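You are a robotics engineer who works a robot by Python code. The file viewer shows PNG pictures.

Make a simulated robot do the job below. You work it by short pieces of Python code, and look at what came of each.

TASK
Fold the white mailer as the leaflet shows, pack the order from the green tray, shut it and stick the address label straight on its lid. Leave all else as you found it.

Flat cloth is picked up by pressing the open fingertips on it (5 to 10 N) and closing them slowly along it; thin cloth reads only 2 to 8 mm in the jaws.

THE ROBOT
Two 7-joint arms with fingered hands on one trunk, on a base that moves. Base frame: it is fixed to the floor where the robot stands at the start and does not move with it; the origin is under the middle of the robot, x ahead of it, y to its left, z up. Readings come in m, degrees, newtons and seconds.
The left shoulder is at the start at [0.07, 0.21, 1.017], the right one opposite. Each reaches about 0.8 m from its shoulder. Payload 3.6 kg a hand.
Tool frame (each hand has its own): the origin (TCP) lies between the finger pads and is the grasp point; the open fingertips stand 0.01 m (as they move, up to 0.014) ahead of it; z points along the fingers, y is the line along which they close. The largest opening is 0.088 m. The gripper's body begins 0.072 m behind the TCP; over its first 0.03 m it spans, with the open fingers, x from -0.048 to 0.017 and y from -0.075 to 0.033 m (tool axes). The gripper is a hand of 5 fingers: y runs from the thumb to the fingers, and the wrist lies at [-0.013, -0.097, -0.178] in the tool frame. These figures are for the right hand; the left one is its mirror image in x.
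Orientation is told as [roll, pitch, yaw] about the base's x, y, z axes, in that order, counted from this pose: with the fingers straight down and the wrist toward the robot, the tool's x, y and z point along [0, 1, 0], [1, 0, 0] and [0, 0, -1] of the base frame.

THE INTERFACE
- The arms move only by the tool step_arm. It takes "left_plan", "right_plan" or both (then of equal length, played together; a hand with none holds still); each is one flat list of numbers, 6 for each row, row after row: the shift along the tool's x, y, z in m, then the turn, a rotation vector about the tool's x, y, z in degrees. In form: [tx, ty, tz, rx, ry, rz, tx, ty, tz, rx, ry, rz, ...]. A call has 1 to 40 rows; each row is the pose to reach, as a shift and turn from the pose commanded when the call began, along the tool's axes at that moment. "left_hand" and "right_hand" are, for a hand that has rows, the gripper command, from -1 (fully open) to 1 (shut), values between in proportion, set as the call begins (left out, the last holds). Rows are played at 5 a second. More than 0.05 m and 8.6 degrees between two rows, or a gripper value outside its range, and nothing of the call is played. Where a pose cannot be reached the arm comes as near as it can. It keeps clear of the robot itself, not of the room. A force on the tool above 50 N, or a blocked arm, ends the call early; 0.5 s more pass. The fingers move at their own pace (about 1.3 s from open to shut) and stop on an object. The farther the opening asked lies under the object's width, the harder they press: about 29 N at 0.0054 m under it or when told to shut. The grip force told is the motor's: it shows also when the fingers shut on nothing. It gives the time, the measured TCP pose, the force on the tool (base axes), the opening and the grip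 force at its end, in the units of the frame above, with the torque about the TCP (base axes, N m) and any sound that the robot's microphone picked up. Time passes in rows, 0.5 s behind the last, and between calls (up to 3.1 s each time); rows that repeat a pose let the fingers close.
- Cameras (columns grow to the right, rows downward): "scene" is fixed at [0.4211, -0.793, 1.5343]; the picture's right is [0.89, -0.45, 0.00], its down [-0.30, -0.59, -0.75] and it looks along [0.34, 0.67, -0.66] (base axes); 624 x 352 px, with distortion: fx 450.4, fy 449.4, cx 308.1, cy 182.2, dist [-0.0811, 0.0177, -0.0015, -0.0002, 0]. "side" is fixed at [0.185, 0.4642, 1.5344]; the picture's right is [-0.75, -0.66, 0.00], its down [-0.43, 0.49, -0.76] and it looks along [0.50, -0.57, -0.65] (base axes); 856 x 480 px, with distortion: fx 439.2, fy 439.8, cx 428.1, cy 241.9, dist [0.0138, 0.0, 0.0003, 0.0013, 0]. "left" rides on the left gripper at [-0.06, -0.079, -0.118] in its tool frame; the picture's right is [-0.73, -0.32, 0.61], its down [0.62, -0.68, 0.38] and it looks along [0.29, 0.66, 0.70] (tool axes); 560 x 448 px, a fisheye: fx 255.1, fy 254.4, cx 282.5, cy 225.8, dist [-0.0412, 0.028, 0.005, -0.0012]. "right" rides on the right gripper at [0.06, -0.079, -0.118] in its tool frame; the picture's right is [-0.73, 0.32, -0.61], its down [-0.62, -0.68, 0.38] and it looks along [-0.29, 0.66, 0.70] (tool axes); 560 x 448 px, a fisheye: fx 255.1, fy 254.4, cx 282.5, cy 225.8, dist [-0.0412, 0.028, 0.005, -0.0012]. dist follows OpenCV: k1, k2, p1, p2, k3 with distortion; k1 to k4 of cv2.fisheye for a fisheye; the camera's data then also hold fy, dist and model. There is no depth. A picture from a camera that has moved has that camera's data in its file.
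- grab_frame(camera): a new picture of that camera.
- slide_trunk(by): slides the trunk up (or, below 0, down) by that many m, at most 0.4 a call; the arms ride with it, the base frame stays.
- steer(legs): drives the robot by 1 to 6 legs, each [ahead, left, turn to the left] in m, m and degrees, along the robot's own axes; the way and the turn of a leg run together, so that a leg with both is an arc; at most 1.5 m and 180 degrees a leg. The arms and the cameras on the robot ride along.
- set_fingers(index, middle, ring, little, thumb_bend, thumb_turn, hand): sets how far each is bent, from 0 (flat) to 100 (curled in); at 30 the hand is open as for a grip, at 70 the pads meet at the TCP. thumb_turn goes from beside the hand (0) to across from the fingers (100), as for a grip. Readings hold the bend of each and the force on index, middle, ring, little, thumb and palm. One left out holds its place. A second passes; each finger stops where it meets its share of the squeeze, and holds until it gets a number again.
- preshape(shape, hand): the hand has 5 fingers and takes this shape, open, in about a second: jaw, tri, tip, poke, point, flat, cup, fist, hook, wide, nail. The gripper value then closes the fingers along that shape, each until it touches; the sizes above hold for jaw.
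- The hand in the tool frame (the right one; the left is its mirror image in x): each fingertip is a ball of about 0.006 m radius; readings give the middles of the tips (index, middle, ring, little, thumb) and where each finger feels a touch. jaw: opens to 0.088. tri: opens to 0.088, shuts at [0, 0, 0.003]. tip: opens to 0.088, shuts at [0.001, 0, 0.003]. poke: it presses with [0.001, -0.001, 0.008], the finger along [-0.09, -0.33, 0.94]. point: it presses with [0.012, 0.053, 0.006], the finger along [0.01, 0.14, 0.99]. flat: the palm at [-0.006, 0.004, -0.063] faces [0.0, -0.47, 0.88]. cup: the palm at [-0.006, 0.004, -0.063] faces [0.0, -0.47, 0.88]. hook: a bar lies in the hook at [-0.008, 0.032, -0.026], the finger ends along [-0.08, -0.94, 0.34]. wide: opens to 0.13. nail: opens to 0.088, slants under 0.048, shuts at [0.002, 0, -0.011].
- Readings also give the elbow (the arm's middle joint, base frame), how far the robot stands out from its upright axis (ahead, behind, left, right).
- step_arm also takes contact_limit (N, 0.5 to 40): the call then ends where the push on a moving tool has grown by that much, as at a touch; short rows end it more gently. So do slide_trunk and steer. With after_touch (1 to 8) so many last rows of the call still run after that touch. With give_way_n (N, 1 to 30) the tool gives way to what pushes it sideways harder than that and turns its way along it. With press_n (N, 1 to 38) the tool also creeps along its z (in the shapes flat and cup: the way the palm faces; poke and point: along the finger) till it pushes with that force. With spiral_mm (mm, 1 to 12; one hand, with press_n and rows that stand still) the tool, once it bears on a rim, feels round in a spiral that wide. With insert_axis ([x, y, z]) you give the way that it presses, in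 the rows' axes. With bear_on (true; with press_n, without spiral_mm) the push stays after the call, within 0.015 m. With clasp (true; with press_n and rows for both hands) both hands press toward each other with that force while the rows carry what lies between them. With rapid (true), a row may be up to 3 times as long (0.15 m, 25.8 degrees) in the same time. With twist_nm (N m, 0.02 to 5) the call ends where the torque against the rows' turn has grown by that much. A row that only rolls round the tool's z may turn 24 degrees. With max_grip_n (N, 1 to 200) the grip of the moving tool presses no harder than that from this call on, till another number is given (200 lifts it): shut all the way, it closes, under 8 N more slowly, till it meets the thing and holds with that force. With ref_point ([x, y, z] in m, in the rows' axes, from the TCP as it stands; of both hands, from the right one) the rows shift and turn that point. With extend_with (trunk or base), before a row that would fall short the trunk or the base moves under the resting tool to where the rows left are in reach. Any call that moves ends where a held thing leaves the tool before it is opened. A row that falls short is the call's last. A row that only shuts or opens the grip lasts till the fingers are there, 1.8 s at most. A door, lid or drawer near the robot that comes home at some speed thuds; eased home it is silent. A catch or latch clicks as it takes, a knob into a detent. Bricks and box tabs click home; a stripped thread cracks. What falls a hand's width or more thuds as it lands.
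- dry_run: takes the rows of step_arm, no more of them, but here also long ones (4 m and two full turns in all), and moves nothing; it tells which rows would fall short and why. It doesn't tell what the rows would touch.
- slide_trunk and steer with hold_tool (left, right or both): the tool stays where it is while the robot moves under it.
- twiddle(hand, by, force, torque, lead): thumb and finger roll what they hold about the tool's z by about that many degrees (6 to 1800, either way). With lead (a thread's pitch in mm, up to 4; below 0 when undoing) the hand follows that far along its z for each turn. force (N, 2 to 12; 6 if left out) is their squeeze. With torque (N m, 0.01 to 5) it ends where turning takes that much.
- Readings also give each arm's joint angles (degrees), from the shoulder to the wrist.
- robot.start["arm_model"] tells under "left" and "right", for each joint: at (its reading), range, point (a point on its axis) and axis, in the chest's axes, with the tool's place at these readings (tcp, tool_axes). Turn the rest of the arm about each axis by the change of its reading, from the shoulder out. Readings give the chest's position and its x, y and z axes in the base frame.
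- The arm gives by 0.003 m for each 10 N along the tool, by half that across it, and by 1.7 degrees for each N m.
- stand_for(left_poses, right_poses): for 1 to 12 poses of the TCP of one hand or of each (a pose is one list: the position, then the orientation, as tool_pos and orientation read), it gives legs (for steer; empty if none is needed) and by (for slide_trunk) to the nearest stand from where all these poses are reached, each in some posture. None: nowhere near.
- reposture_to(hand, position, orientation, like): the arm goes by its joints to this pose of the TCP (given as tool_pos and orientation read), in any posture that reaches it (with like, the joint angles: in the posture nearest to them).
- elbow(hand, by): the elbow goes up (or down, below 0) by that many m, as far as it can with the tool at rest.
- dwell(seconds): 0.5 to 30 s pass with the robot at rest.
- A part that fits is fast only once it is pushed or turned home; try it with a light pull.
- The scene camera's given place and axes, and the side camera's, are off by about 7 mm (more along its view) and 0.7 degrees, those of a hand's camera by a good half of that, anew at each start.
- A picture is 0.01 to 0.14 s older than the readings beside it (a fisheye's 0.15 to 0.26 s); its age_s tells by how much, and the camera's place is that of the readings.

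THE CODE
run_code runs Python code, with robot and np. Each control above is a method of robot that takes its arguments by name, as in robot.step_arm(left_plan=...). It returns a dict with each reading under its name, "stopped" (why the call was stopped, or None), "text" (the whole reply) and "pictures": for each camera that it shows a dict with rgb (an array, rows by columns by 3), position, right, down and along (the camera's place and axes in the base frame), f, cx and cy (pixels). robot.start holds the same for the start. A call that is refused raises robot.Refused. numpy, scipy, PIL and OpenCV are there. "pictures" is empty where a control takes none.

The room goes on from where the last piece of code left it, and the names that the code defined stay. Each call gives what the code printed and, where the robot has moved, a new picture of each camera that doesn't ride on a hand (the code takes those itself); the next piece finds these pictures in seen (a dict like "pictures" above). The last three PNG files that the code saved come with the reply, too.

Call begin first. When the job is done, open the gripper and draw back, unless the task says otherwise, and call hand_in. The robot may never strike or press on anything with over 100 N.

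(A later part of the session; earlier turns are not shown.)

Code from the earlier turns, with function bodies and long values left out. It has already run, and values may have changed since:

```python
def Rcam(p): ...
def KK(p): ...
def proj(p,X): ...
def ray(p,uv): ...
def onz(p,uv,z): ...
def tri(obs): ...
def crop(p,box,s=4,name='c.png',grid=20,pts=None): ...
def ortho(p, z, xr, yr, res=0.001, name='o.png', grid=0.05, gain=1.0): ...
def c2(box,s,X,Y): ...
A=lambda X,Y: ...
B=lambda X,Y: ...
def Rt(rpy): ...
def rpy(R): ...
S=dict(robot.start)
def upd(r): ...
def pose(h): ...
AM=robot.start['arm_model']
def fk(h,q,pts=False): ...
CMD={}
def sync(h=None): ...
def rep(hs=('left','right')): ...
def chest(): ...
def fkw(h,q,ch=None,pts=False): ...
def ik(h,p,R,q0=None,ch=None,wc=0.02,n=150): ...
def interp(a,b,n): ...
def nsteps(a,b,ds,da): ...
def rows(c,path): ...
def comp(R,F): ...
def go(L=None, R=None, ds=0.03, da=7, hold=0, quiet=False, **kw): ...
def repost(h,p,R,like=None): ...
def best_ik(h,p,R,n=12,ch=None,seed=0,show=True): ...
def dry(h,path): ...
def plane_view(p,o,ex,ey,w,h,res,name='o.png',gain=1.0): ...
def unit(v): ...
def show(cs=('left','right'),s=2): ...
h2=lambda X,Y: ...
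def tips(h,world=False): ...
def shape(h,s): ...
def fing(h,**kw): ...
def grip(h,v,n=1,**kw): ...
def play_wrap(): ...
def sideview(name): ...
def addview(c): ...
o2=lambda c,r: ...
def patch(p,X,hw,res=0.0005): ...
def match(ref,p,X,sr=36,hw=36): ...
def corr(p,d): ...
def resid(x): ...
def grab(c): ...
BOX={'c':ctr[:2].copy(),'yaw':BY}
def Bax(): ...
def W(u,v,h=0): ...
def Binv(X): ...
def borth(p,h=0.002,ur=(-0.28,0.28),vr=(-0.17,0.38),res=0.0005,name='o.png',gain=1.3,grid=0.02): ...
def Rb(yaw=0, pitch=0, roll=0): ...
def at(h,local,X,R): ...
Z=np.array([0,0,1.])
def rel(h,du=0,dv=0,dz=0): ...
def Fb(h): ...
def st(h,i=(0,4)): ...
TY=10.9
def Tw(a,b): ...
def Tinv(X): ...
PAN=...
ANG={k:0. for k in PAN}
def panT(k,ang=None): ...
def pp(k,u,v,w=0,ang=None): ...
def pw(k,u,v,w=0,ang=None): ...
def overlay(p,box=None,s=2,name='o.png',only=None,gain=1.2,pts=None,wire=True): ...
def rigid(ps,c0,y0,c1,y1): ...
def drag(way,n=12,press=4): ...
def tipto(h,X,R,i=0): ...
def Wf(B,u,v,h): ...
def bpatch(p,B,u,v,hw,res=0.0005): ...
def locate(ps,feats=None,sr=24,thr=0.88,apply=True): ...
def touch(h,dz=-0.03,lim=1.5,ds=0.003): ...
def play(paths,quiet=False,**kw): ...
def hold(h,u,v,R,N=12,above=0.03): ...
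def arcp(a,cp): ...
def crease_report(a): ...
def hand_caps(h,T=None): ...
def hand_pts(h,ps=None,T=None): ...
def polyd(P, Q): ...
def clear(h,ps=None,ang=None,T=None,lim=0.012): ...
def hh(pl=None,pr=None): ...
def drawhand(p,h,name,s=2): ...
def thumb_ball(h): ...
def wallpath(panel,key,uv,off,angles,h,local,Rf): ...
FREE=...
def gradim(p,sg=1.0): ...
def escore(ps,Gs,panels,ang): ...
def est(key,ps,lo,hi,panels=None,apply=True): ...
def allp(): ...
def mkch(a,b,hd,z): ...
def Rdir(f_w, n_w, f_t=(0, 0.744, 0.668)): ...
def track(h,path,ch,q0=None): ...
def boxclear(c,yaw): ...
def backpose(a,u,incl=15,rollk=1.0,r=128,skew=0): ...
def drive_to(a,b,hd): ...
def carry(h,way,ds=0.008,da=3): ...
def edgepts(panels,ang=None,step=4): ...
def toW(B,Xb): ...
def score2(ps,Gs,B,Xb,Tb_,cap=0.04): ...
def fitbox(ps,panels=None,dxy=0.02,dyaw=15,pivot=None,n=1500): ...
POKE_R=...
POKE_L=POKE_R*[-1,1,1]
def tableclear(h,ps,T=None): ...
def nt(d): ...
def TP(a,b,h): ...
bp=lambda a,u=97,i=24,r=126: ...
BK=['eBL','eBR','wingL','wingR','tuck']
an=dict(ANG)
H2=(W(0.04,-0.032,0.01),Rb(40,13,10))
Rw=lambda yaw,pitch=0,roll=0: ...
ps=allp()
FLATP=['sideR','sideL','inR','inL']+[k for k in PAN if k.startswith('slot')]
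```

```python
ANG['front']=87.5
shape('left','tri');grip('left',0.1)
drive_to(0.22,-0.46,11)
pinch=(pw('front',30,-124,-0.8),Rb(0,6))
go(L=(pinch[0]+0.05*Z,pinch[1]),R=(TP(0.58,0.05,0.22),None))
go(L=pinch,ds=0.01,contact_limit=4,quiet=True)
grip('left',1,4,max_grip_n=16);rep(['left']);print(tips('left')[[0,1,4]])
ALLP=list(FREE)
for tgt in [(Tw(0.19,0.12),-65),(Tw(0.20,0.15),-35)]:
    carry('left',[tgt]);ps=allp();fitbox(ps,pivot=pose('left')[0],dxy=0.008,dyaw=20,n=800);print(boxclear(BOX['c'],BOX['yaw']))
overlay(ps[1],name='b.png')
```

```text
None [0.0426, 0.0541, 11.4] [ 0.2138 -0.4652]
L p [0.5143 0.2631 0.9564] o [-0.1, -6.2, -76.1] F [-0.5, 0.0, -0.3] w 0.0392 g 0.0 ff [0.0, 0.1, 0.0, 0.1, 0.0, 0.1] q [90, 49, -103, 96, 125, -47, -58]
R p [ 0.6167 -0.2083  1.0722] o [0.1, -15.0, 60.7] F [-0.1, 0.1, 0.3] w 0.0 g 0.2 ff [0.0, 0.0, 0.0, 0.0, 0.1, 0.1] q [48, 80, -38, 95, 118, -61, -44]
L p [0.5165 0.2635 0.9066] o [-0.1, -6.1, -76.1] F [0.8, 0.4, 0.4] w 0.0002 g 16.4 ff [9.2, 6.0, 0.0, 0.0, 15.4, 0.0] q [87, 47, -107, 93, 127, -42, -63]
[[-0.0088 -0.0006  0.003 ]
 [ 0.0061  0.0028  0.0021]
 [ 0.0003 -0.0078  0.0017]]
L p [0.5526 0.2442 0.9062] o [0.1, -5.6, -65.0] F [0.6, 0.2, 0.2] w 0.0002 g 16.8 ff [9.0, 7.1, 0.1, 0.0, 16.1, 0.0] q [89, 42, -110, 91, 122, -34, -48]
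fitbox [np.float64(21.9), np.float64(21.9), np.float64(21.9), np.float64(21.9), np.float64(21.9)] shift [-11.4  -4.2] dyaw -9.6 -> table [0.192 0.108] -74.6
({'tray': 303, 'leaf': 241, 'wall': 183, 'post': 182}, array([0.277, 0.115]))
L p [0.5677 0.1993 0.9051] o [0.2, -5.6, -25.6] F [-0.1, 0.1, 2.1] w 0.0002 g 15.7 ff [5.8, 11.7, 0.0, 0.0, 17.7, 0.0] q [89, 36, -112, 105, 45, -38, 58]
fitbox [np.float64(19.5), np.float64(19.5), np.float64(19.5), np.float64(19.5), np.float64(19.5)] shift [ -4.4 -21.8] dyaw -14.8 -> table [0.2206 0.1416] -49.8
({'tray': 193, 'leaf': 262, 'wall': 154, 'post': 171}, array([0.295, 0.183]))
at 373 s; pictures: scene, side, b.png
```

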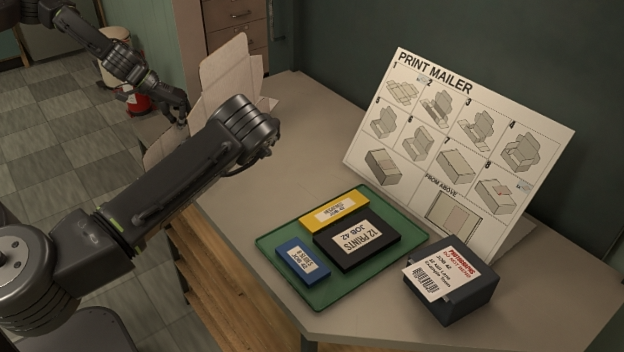

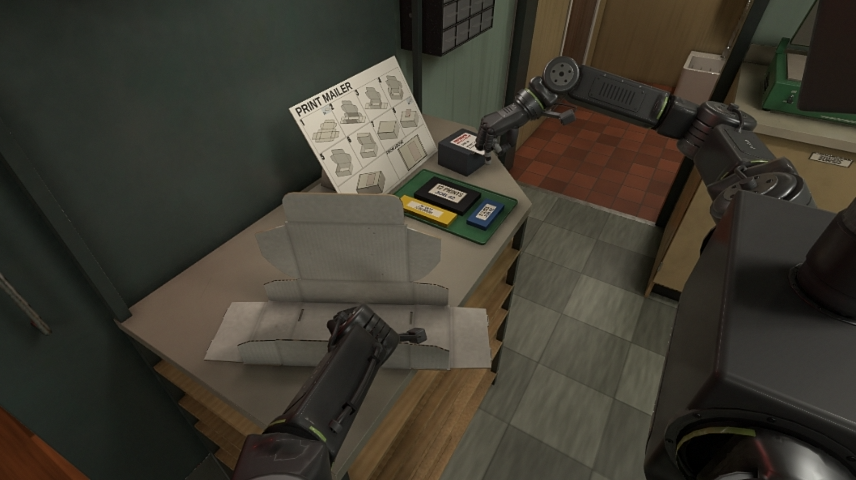

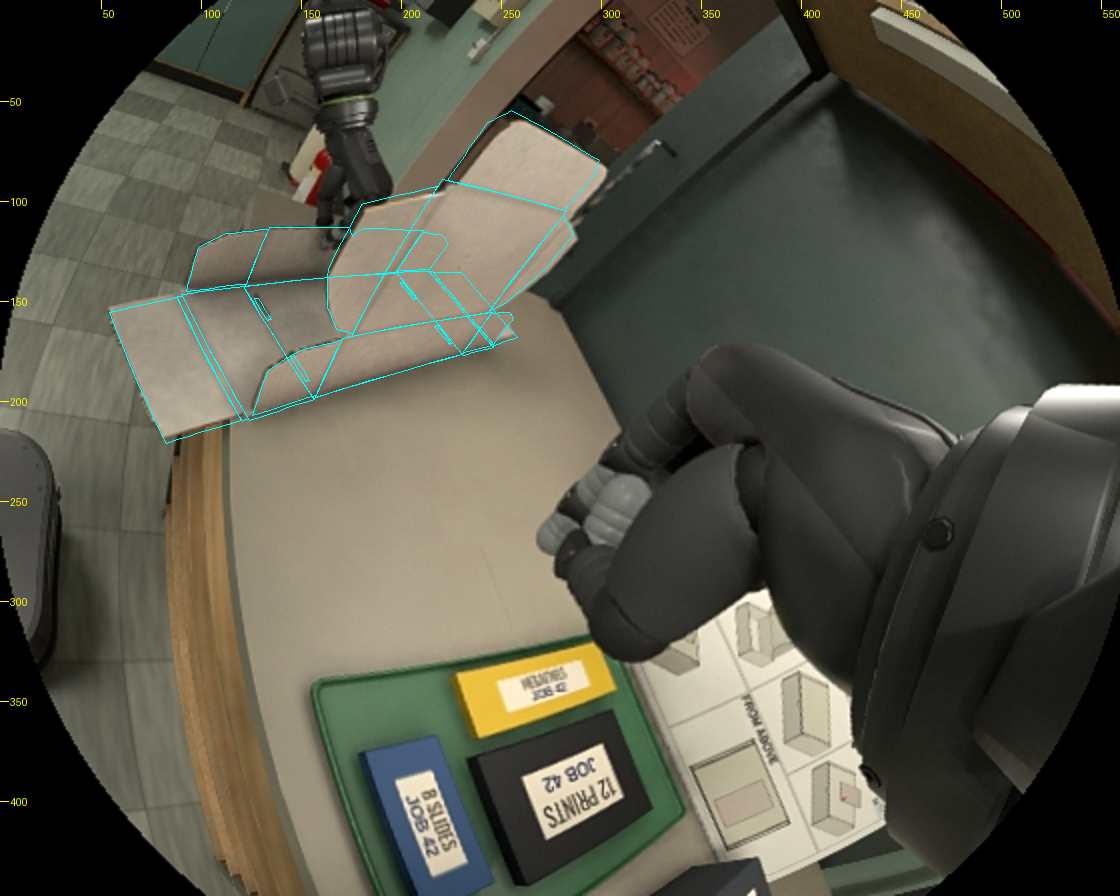

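```python
for tgt in [(Tw(0.20,0.145),-25),(Tw(0.19,0.145),-8)]:
    carry('left',[tgt]);ps=allp();fitbox(ps,pivot=pose('left')[0],dxy=0.008,dyaw=12,n=600);print(boxclear(BOX['c'],BOX['yaw']))
est('back',ps,60,110,BK);overlay(ps[1],name='b.png')
```

```text
L p [0.5561 0.1874 0.9065] o [0.0, -6.0, -0.7] F [0.2, -0.4, -0.3] w 0.0002 g 16.1 ff [7.4, 8.6, 0.0, 0.1, 16.0, 0.0] q [84, 30, -106, 110, 33, -65, 86]
fitbox [np.float64(19.7), np.float64(19.7), np.float64(19.7), np.float64(19.7), np.float64(19.7)] shift [-2.  13.4] dyaw 9.8 -> table [0.1865 0.1455] -15.2
({'tray': 128, 'leaf': 242, 'wall': 233, 'post': 205}, array([0.224, 0.222]))
L p [0.5597 0.1725 0.9059] o [0.0, -5.9, 6.5] F [-0.2, 0.2, 2.4] w 0.0002 g 15.8 ff [8.9, 8.3, 0.0, 0.1, 17.0, 0.1] q [83, 26, -105, 108, 33, -72, 93]
fitbox [np.float64(18.4), np.float64(18.4), np.float64(18.4), np.float64(18.4), np.float64(18.4)] shift [-1.9  2.9] dyaw 2.9 -> table [0.1868 0.1437] -5.1
({'tray': 122, 'leaf': 212, 'wall': 273, 'post': 247}, array([0.21 , 0.225]))
back 90.0 score 24.5 next 95.5 12.4
at 378 s; pictures: scene, side, b.png
```

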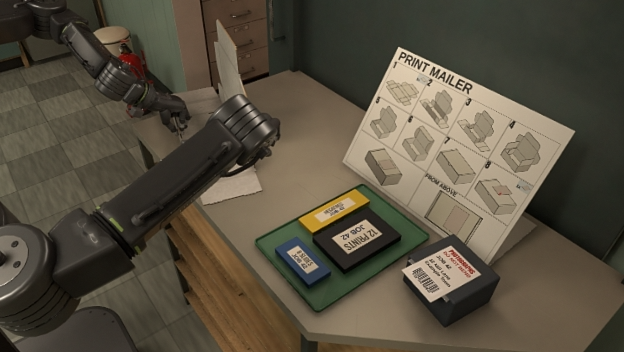

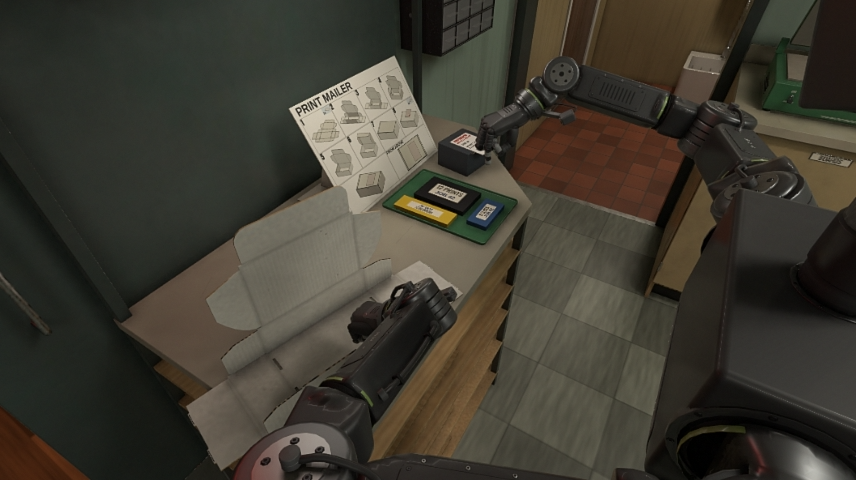

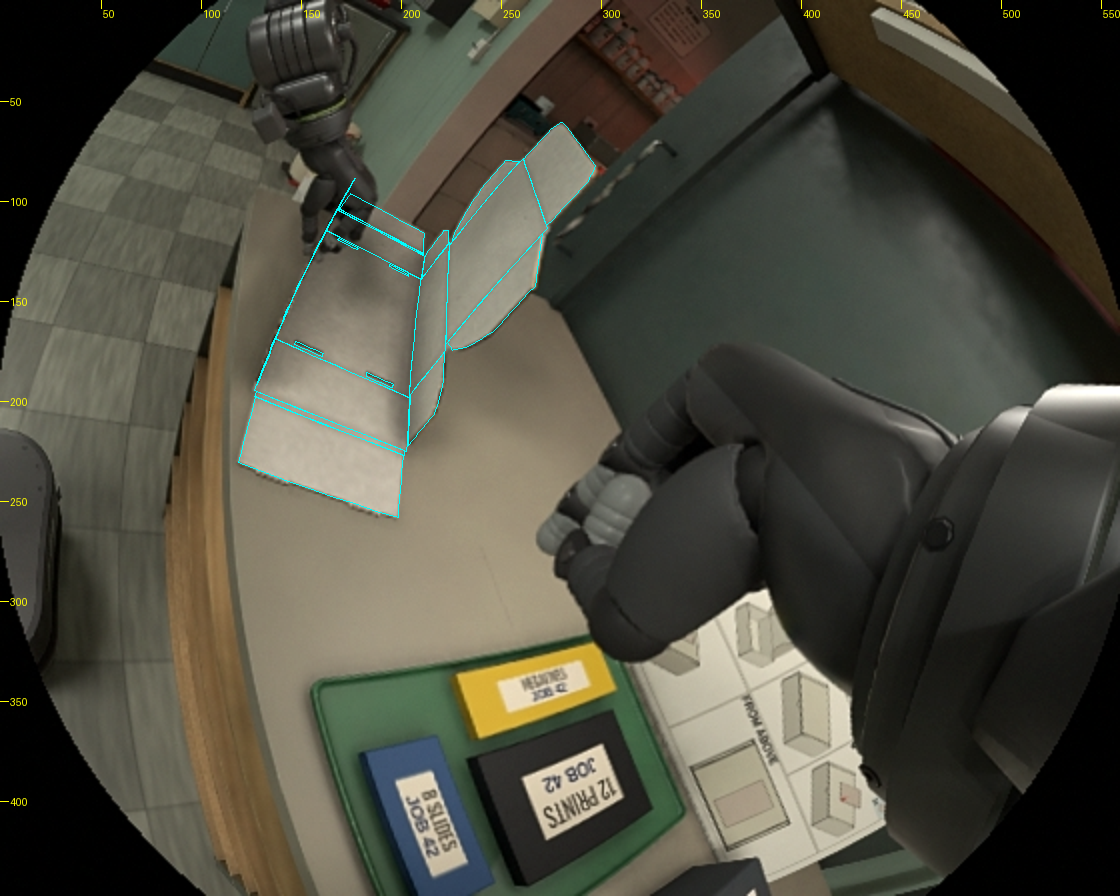

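```python
carry('left',[(Tw(0.19,0.095),-4)])
grip('left',0.0,3);go(L=rel('left',dz=0.07),hold=2,quiet=True)
go(R=(W(0.2,-0.06,0.16),Rb(65,10)),hold=2)
ps=allp();fitbox(ps,dxy=0.01,dyaw=8,n=600);est('front',ps,70,110,['front','eFR','eFL']);est('back',ps,60,110,BK)
print(Tinv(pw('inR',257,-68)),Tinv(pw('inL',-257,0)),Tinv(pw('base',115,-73)))
overlay(ps[0],name='a.png');overlay(ps[1],name='b.png')
```

```text
L p [0.5136 0.1593 0.9048] o [0.0, -5.7, 7.5] F [-0.2, -0.5, 0.7] w 0.0002 g 15.8 ff [9.8, 7.0, 0.0, 0.0, 16.6, 0.1] q [92, 22, -116, 117, 35, -75, 108]
R p [ 0.5137 -0.0123  1.0122] o [-0.1, -10.0, 61.0] F [-0.3, 0.2, 0.4] w 0.0 g 0.0 ff [0.0, 0.0, 0.1, 0.0, 0.0, 0.1] q [49, 66, -49, 130, 73, -56, 9]
fitbox [np.float64(23.3), np.float64(23.3), np.float64(23.3), np.float64(23.3), np.float64(23.3)] shift [-4.2 11.3] dyaw 9.2 -> table [0.1781 0.093 ] 5.2
front 83.5 score 23.7 next 70.0 19.8
back 89.5 score 24.0 next 84.0 12.3
[ 0.4271 -0.0004] [-0.0776  0.1187] [0.2853 0.0089]
at 385 s; pictures: scene, side, a.png, b.png
```

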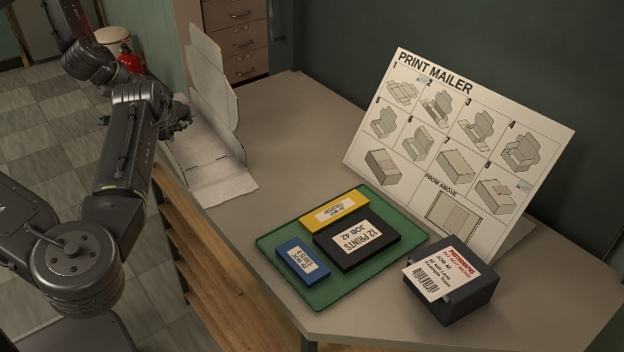

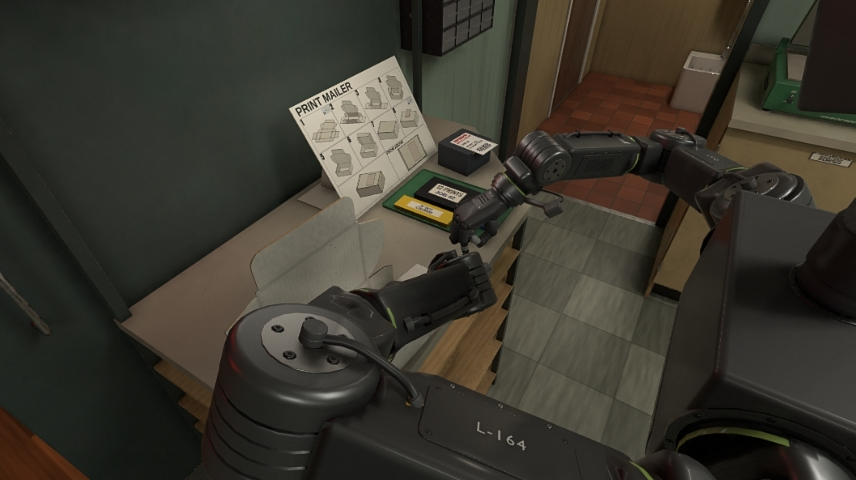

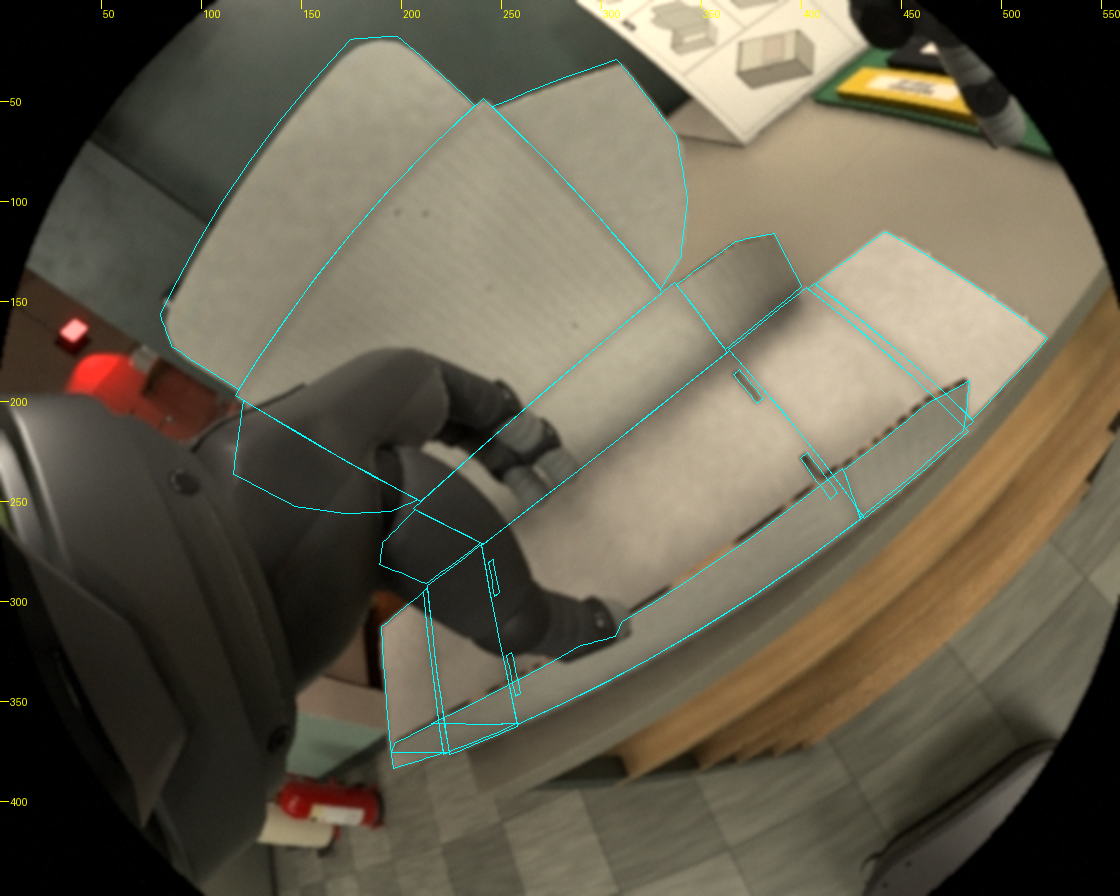

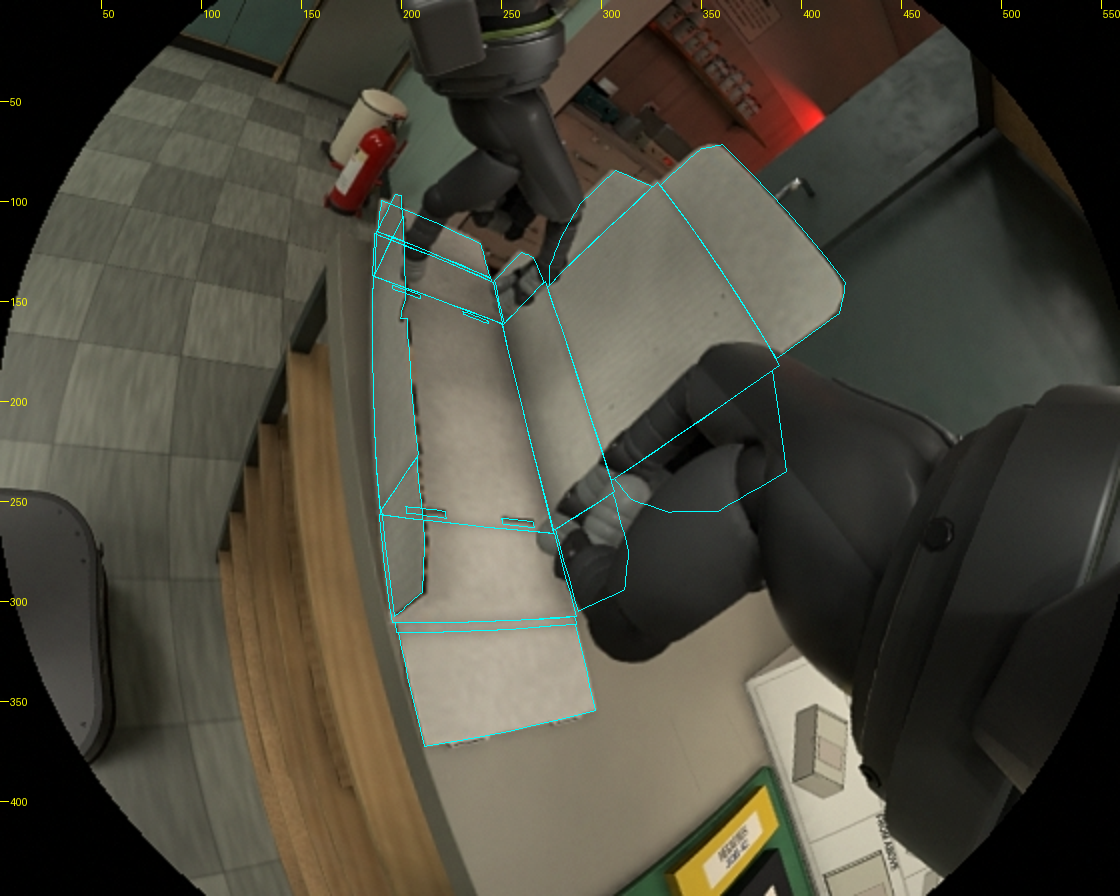

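```python
ANG['front']=85.5
shape('right','point');fing('right',index=4);upd(robot.dwell(seconds=1));shape('left','poke');print(tips('right'))
def earpath(key,h,angles,r=52,ht=36,yaws=(50,90),pitch=0,off=-8):
    s=1 if key[-1]=='R' else -1;out=[]
    for a in angles:
        an=dict(ANG);an[key]=a;t=np.clip(a/125,0,1);v=(73+ht)*(1 if key[1]=='B' else -1)
        out.append((at(h,tips(h)[0],pw(key,s*(113+r),v,off,an),Rb(s*(yaws[0]+(yaws[1]-yaws[0])*t),pitch)),an))
    return out
HL=(W(-0.005,-0.005,0.01),Rb(-70,14))
print(nt(clear('left',HL,None,POKE_L)),best_ik('left',*HL,n=3,show=False)[0][:2])
for ps_,an in earpath('eFR','right',[-15,0,30,60,90,125],yaws=(55,90)): print(an['eFR'],clear('right',ps_,an,lim=0.008),hh(HL,ps_),np.round(ik('right',*ps_)[0]))
ANG['eFR']=90
for ps_,an in earpath('eBR','right',[-15,0,30,60,90,125],yaws=(92,65)): print(an['eBR'],clear('right',ps_,an,lim=0.008),hh(HL,ps_),np.round(ik('right',*ps_)[0]),round(ik('right',*ps_)[1],3))
ANG['eFR']=0
```

```text
[[ 0.009   0.0772 -0.0156]
 [-0.0087 -0.006  -0.048 ]
 [-0.0207 -0.0088 -0.0518]
 [-0.0307 -0.0081 -0.0563]
 [ 0.0146  0.0257 -0.0229]]
{'base/i3': -1} (np.float64(0.6140100951098607), array([ 51.0432,  30.8328, -62.0297,  79.2953,  93.0868, -49.7348, -49.4565]))
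-15 {'eFR/i3': 0, 'eFR/i2': 1} (164, 'i1', 'i3') [ 37.  69. -62. 128.  57. -47.  10.]
0 {'eFR/i3': 0, 'eFR/i2': 3} (161, 'i1', 'i3') [ 39.  68. -62. 125.  60. -46.   7.]
30 {'eFR/i3': 0, 'eFR/i2': 6} (148, 'i1', 'i3') [ 46.  64. -64. 114.  75. -48. -13.]
60 {'eFR/i3': 0, 'eFR/i2': 7} (126, 'i1', 'i3') [ 53.  58. -68. 104.  86. -51. -29.]
90 {'eFR/i3': 0, 'eFR/i2': 8} (100, 'i1', 'i3') [ 59.  51. -73.  95.  94. -54. -41.]
125 {'eFR/i3': 0, 'eFR/i2': 7} (70, 'i1', 'i3') [ 64.  44. -77.  87. 100. -58. -51.]
-15 {'eBR/i2': -3, 'eBR/i3': -2, 'eBR/i1': 7} (158, 'm1', 'i3') [ 72.  19. -69.  20. 108. -79. -94.] 0.0
0 {'eBR/i3': 0, 'eBR/i2': 0} (155, 'm1', 'i3') [ 71.  27. -75.  36. 113. -75. -87.] 0.0
30 {'eBR/i3': 0, 'eBR/i2': 3} (143, 'm1', 'i3') [ 66.  40. -74.  63. 108. -65. -69.] 0.0
60 {'eBR/i3': 0, 'eBR/i2': 6} (122, 'm1', 'i3') [ 62.  46. -72.  78. 100. -58. -52.] 0.0
90 {'eBR/i3': 0, 'eBR/i2': 8} (96, 'm1', 'i3') [ 59.  47. -71.  88.  91. -53. -36.] 0.0
125 {'eBR/i3': 0, 'eBR/i2': 8} (66, 'm1', 'i3') [ 59.  45. -72.  93.  79. -50. -18.] 0.0
at 391 s; pictures: scene, side
```

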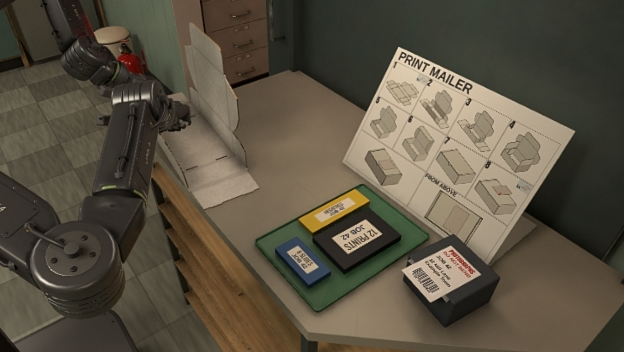

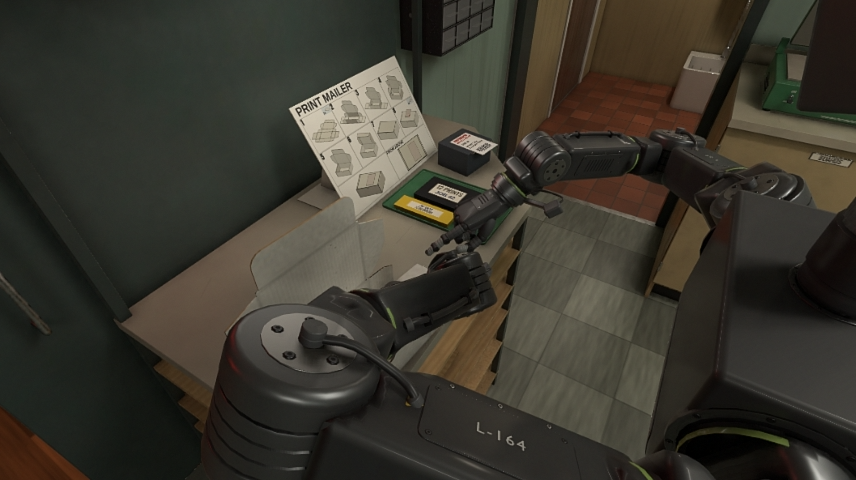

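```python
go(L=(W(-0.06,-0.10,0.14),Rb(-45,14)),R=(W(0.25,-0.16,0.16),Rb(60,5)),quiet=True)
drive_to(0.19,-0.395,11.4)
go(L=(W(-0.005,-0.005,0.12),Rb(-70,14)),quiet=True)
ps=allp();fitbox(ps,dxy=0.004,dyaw=2,n=100)
hold('left',-0.005,-0.005,Rb(-70,14),12,above=0.03)
E=earpath('eFR','right',[-18,0,15,30,45,60,75,90,105,115,124],yaws=(55,90));p0=E[0][0]
go(R=[(p0[0]+0.06*Z-0.01*Bax()[1],p0[1]),p0],ds=0.02)
go(R=[e[0] for e in E[1:]],ds=0.007,da=4,hold=3,quiet=True);st('right',[0])
est('eFR',allp(),90,140)
go(R=[e[0] for e in E[-2:3:-1]],ds=0.012,da=6,hold=2,quiet=True)
ps=allp();est('eFR',ps,50,120);overlay(ps[1],name='b.png');overlay(ps[0],name='a.png')
```

```text
None [0.1087, 0.0886, 10.9] [ 0.1924 -0.3938]
fitbox [np.float64(20.6), np.float64(20.6), np.float64(20.6), np.float64(20.6), np.float64(20.6)] shift [ 0.7 -0.5] dyaw -0.0 -> table [0.1788 0.0936] 5.1
(touch stopped in row 9 ()
l tips [[-2.0, -4.9, 6.2]] F [ 0.3 -0.7 11.9] ff [11.5, 0.0, 0.0, 0.0, 0.0, 0.1] bend [71.0, 93.0, 95.0, 96.0, 100.0, 100.0]
>> right hand out of reach, approached as far as the arm can: row 3 (row 3: joint 4 at its end (1 is at the shoulder); short by 0.015 m and 1.0 degrees)
R p [ 0.4907 -0.0398  0.9752] o [0.2, -2.6, 63.0] F [0.2, -0.2, 0.8] w 0.037 g 0.0 ff [0.0, 0.0, 0.0, 0.0, 0.1, 0.0] q [41, 87, -53, 144, 75, -46, 6]
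r tips [[90.7, -29.7, 46.0]] F [ 5.4 -1.1  3.1] ff [0.4, 4.0, 4.3, 0.0, 0.0, 0.0] bend [3.0, 100.0, 100.0, 100.0, 99.0, 87.0]
eFR 90.5 score 12.1 next 96.0 11.7
eFR 51.0 score 11.6 next 70.5 11.2
at 415 s; pictures: scene, side, b.png, a.png
```

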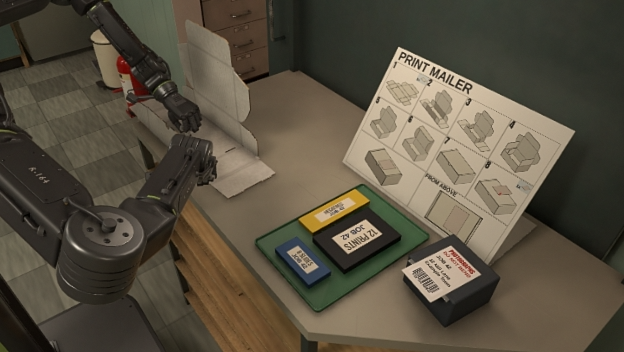

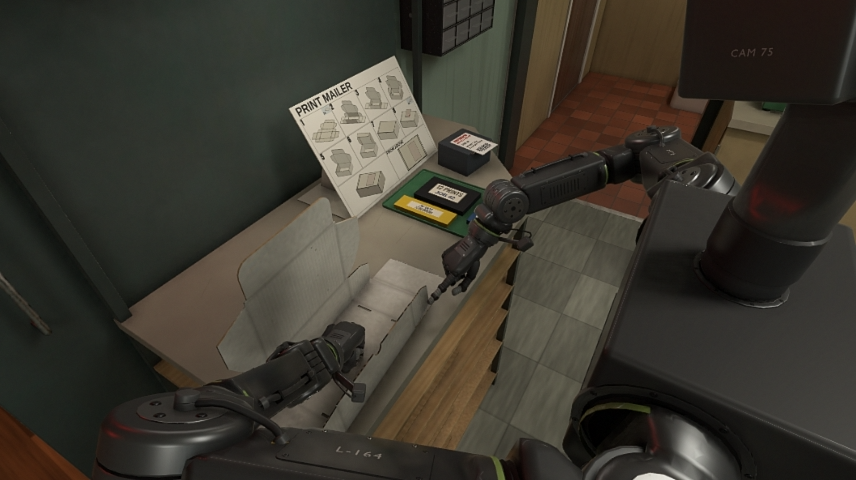

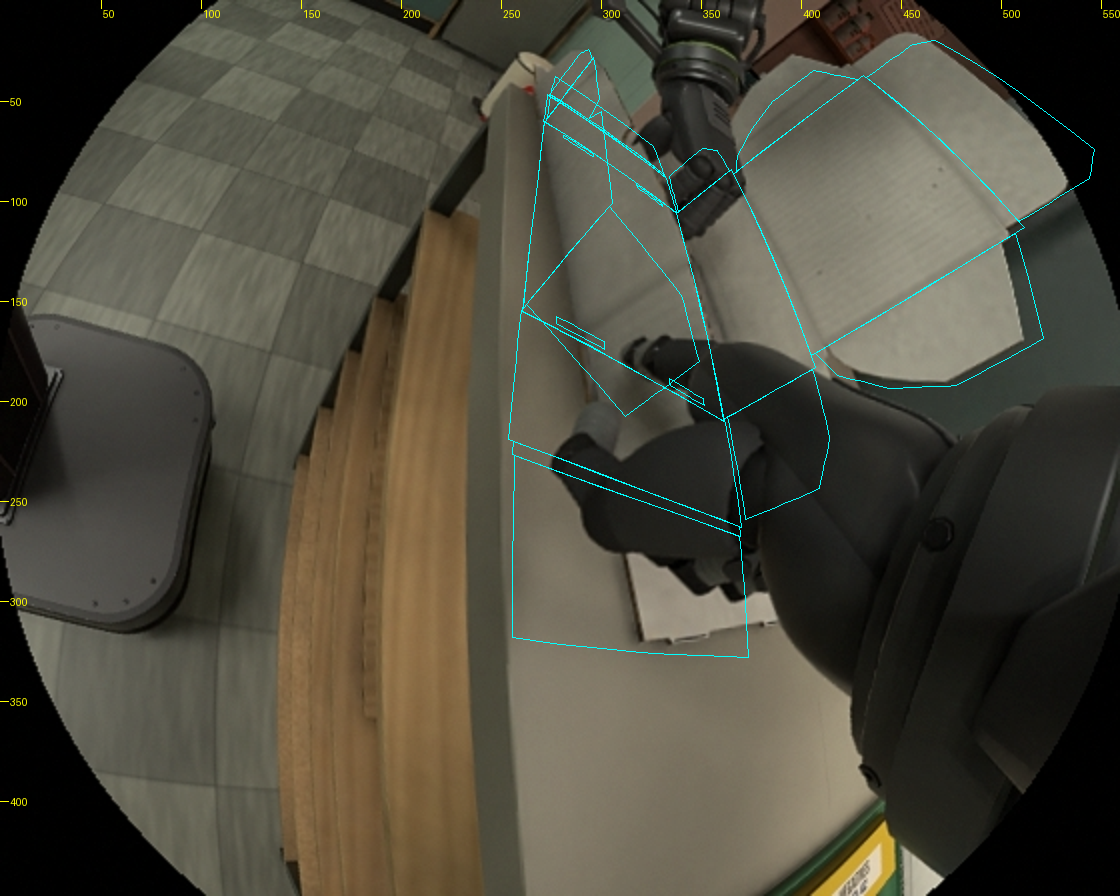

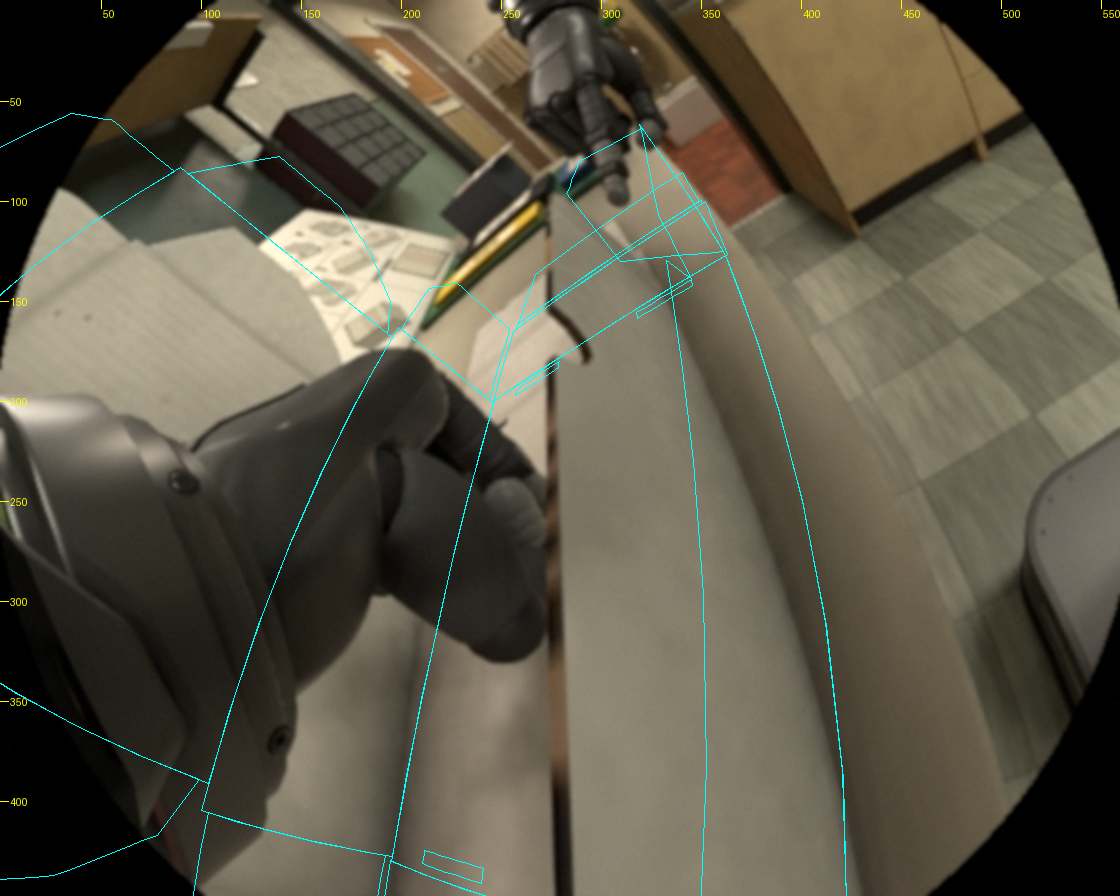

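```python
class Halt(Exception): pass
def play(paths,quiet=False,soft=False,**kw):
    n=len(next(iter(paths.values())));r=None;bad=None
    for i in range(0,n,40):
        a={h+'_plan':rows(CMD[h],pt[i:i+40]) for h,pt in paths.items()}
        r=upd(robot.step_arm(**a,**kw))
        for h,pt in paths.items():
            tgt=pt[i:i+40][-1];m=pose(h);F=np.array(S[h+'_ft_force']);far=np.linalg.norm(m[0]-tgt[0])>0.008+0.0004*np.linalg.norm(F)
            if r['stopped'] or 'press_n' in kw or 'give_way_n' in kw or far or 'out of reach' in r['text']: CMD[h]=m if np.linalg.norm(F)<1.5 else (m[0]-comp(m[1],F),m[1])
            else: CMD[h]=tgt
            if far and not r['stopped'] and 'press_n' not in kw and 'give_way_n' not in kw: bad='far from target '+h
        ex=[l for l in r['text'].split('\n') if not l.startswith(('left_','right_','t:','trunk travel','robot x','stands out','chest ')) and 'joints allow' not in l and 'as much as was asked' not in l]
        if ex: print('>>',' | '.join(ex))
        if 'out of reach' in r['text']: bad='out of reach'
        if r['stopped']:
            if 'as much as was asked' in r['stopped']: print('(touch '+r['stopped'][:18]+')')
            else: bad=r['stopped']
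            break
        if bad: break
    if not quiet or bad: rep(list(paths.keys()))
    if bad and not soft: raise Halt(bad)
    return r
def gosafe(**kw):
    r=go(contact_limit=kw.pop('lim',3),**kw)
    if r['stopped']: raise Halt('unexpected touch')
    return r
sync();go(R=rel('right',du=0.04,dz=0.07),quiet=True);go(L=rel('left',dv=0.012,dz=0.02),quiet=True);go(L=rel('left',dz=0.09),hold=2,quiet=True)
ANG['eFR']=0;ps=allp();NF=[k for k in FREE if k not in('front','eFR','eFL')]
fitbox(ps,NF,dxy=0.03,dyaw=15,n=3000);est('back',ps,60,110,BK);est('front',ps,70,130,['front','eFL']);est('eFR',ps,-10,100)
overlay(ps[1],name='b.png');overlay(ps[0],name='a.png')
```

```text
fitbox [np.float64(19.3), np.float64(19.3), np.float64(19.3), np.float64(19.3), np.float64(19.3)] shift [14.4 11.2] dyaw 9.6 -> table [0.1704 0.1098] 14.7
back 89.5 score 17.7 next 95.0 8.8
front 96.0 score 21.7 next 101.5 12.2
eFR 7.5 score 23.4 next 2.0 21.2
at 419 s; pictures: scene, side, b.png, a.png
```

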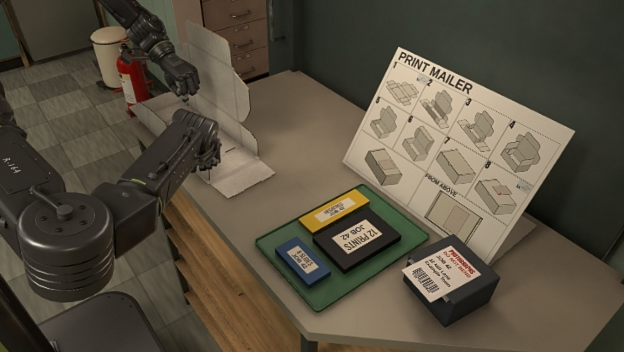

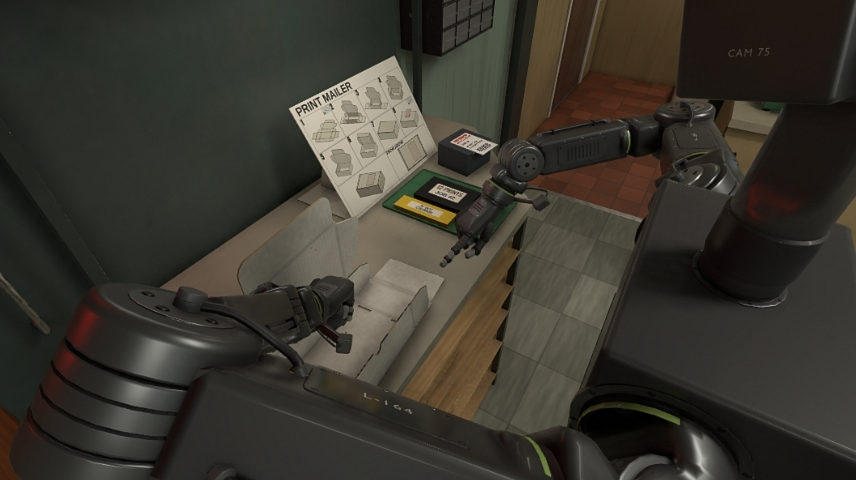

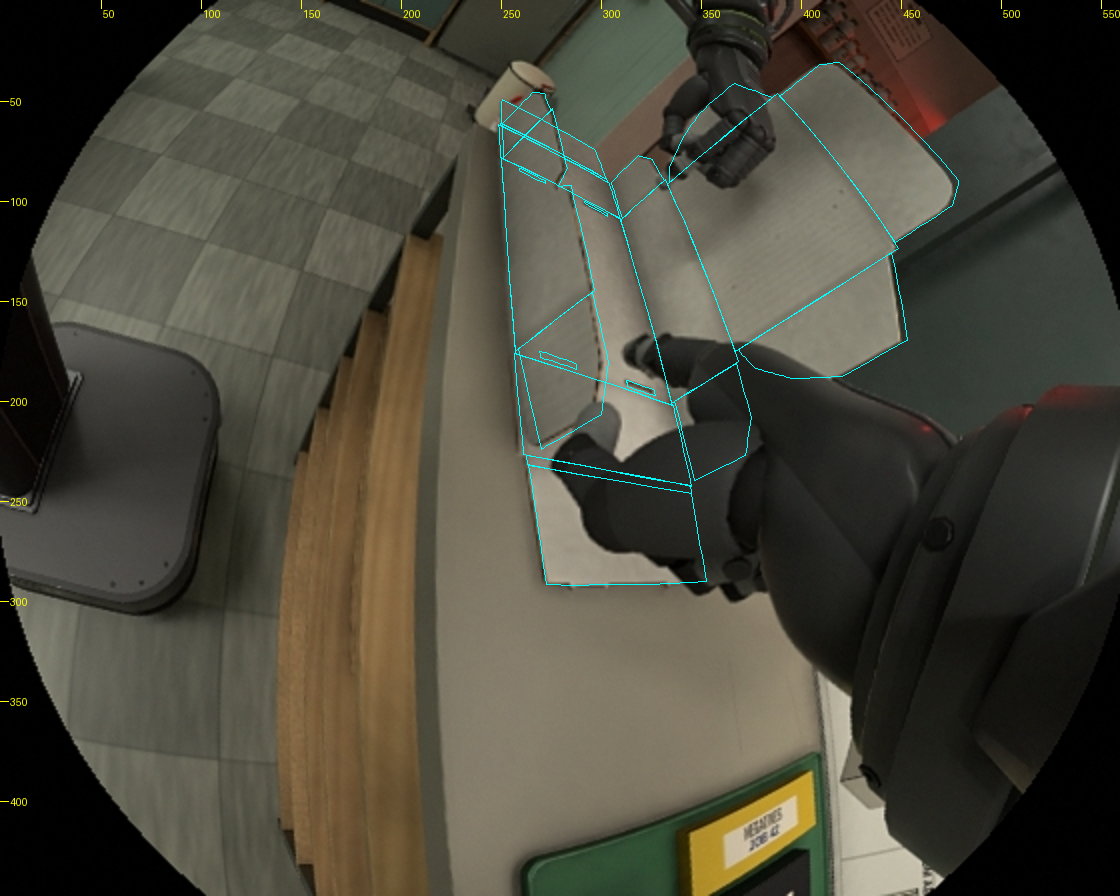

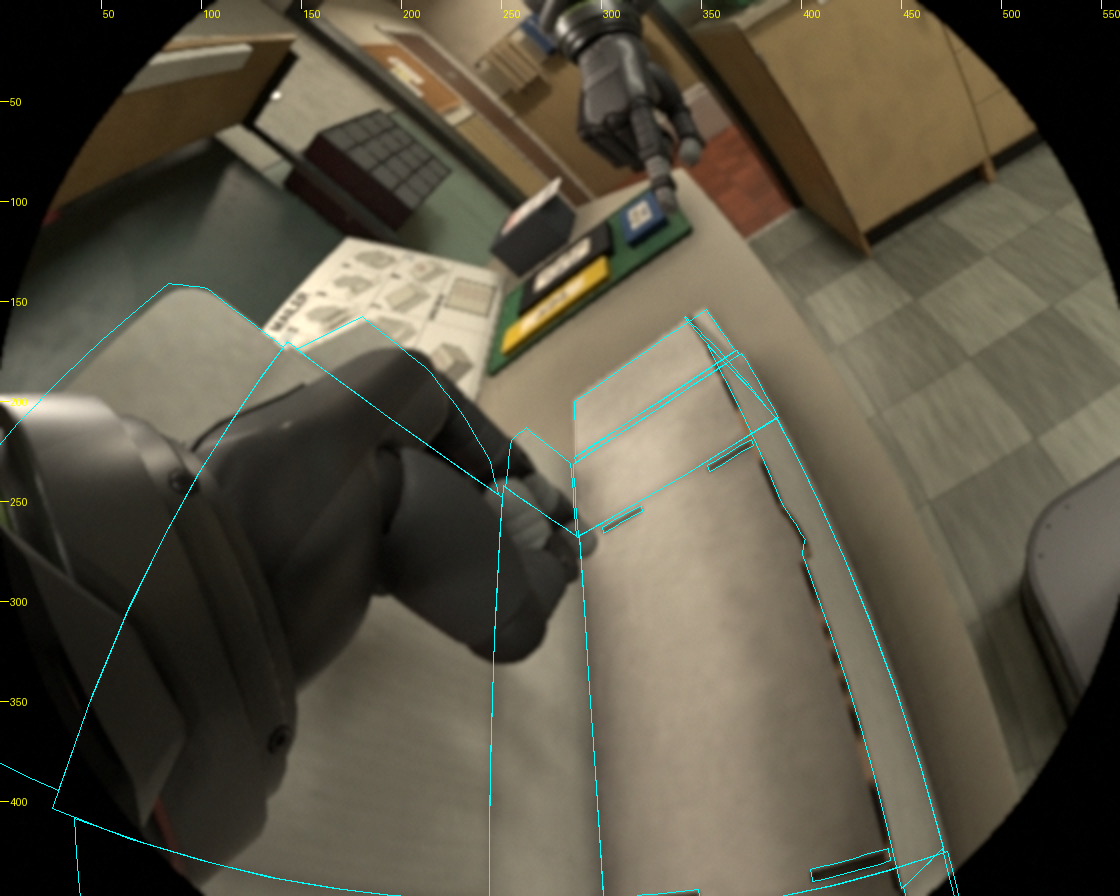

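```python
ANG['eFR']=5
def chk(h,path,q0=None,verbose=True):
    q=np.array(S[h+'_joint angles'] if q0 is None else q0,float);rg=np.array(AM[h]['range']);out=[]
    for ps_ in path:
        q,e,a,el=ik(h,*ps_,q0=q,n=80);out.append((np.round(q).astype(int).tolist(),round(e*1000,1),int(np.min(np.minimum(q-rg[:,0],rg[:,1]-q)))))
    if verbose:
        for o in out: print('   ',o)
    return out
E=earpath('eFR','right',[-18,0,60,124],yaws=(75,90));chk('right',[(E[0][0][0]+0.06*Z,E[0][0][1])]+[e[0] for e in E])
for e in E: print(clear('right',*e,lim=0.008))
E=earpath('eBR','right',[-18,0,60,124],yaws=(88,65));chk('right',[e[0] for e in E])
Fp=wallpath('front','front',(60,-125),8,[105,96,80,68],'right',tips('right')[0],Rb(80,-15))
chk('right',[f[0] for f in Fp])
for f in Fp: print(clear('right',*f,lim=0.008),hh((W(-0.02,0.0,0.01),Rb(-70,14)),f[0]))
```

```text
([51, 73, -62, 117, 101, -58, -45], np.float64(0.0), 22)
    ([46, 70, -65, 112, 98, -52, -49], np.float64(0.0), 29)
    ([47, 68, -66, 108, 99, -53, -52], np.float64(0.0), 27)
    ([57, 56, -72, 92, 104, -60, -62], np.float64(0.0), 21)
    ([63, 46, -79, 87, 105, -61, -64], np.float64(0.0), 19)
{'eFR/i3': 0, 'eFR/i2': 0}
{'eFR/i3': 0, 'eFR/i2': 3}
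{'eFR/i3': 0}
{'eFR/i3': 0, 'eFR/i2': 6}
    ([71, 25, -75, 32, 113, -79, -93], np.float64(0.0), 2)
    ([71, 31, -79, 43, 116, -75, -89], np.float64(0.0), 5)
    ([63, 49, -76, 80, 106, -60, -62], np.float64(0.0), 21)
    ([61, 50, -76, 96, 89, -50, -32], np.float64(0.0), 31)
    ([77, 46, -91, 107, 88, -62, -25], np.float64(0.0), 18)
    ([80, 47, -95, 109, 88, -61, -24], np.float64(0.0), 20)
    ([80, 49, -95, 113, 87, -60, -21], np.float64(0.0), 20)
    ([80, 50, -95, 115, 86, -60, -20], np.float64(0.0), 20)
{'front/i2': -4, 'front/i3': -2, 'front/t3': 0, 'eFR/t3': 1, 'eFR/t2': 5, 'front/i1': 6, 'front/m1': 7, 'eFR/m1': 7, 'eFR/m2': 7, 'front/t2': 8, 'front/m2': 8} (72, 'i1', 'i3')
{'front/t3': -3, 'front/i2': -1, 'front/i3': 0, 'eFR/t3': 0, 'eFR/t2': 4, 'front/t2': 6, 'front/i1': 8} (76, 'palm', 'i3')
{'front/t3': -5, 'eFR/t3': 0, 'front/i3': 2, 'front/i2': 3, 'eFR/t2': 4, 'front/t2': 6} (85, 'palm', 'i3')
{'front/t3': -2, 'front/i3': 2, 'eFR/t3': 2, 'front/i2': 6, 'eFR/t2': 6, 'front/t2': 8} (92, 'palm', 'i3')
at 419 s; pictures: none, as the robot has not moved
```

```python
shape('right','poke')
go(L=(W(-0.02,0.0,0.10),Rb(-70,14)),quiet=True);hold('left',-0.02,0.0,Rb(-70,14),14,above=0.03)
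Fp=wallpath('front','front',(70,-130),8,[108,96,85,74,66],'right',POKE_R[0],Rb(70,0))
for f in Fp: print(clear('right',*f,T=POKE_R,lim=0.008),hh(None,f[0]))
p0=Fp[0][0];go(R=(p0[0]+0.05*Z,p0[1]));gosafe(R=p0,ds=0.01,quiet=True)
go(R=[f[0] for f in Fp[1:]],ds=0.005,hold=1,quiet=True);st('right',[0]);est('front',allp(),55,110,['front','eFL'])
go(R=[f[0] for f in Fp[::-1]],ds=0.01,quiet=True);go(R=rel('right',dz=0.05,du=0.03),hold=1,quiet=True)
ps=allp();est('front',ps,55,110,['front','eFL']);est('eFR',ps,-10,30);overlay(ps[1],name='b.png')
```

```text
(touch stopped in row 8 ()
l tips [[-20.0, -2.0, 5.9]] F [-0.4  2.  13.6] ff [13.5, 0.1, 0.0, 0.0, 0.0, 0.0] bend [71.0, 93.0, 95.0, 96.0, 100.0, 100.0]
{'front/i2': -1, 'front/i3': 0, 'front/t2': 1, 'front/t3': 1} (48, 'palm', 'm1')
{'front/t2': 0, 'front/t3': 0, 'front/i3': 2, 'front/i2': 2} (53, 'palm', 'm1')
{'front/t2': 1, 'front/t3': 1, 'front/i3': 2, 'front/i2': 4} (59, 'palm', 'm1')
{'front/i3': 2, 'front/t2': 2, 'front/t3': 3, 'front/i2': 6} (66, 'palm', 'm1')
{'front/i3': 2, 'front/t2': 4, 'front/t3': 4, 'front/i2': 8} (70, 'palm', 'r1')
R p [0.5733 0.1244 0.9567] o [-0.3, -0.1, 84.9] F [-0.1, 0.5, 0.1] w 0.0 g 0.0 ff [0.0, 0.0, 0.0, 0.1, 0.1, 0.0] q [56, 41, -61, 112, 76, -68, -12]
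r tips [[70.5, -88.5, 55.0]] F [ 0.4  1.5 -0.1] ff [1.4, 0.0, 0.0, 0.0, 0.0, 0.0] bend [71.0, 93.0, 95.0, 96.0, 100.0, 100.0]
front 69.5 score 21.9 next 60.5 15.8
front 82.0 score 25.3 next 73.0 20.2
eFR 6.5 score 21.1 next 12.5 16.4
at 439 s; pictures: scene, side, b.png
```

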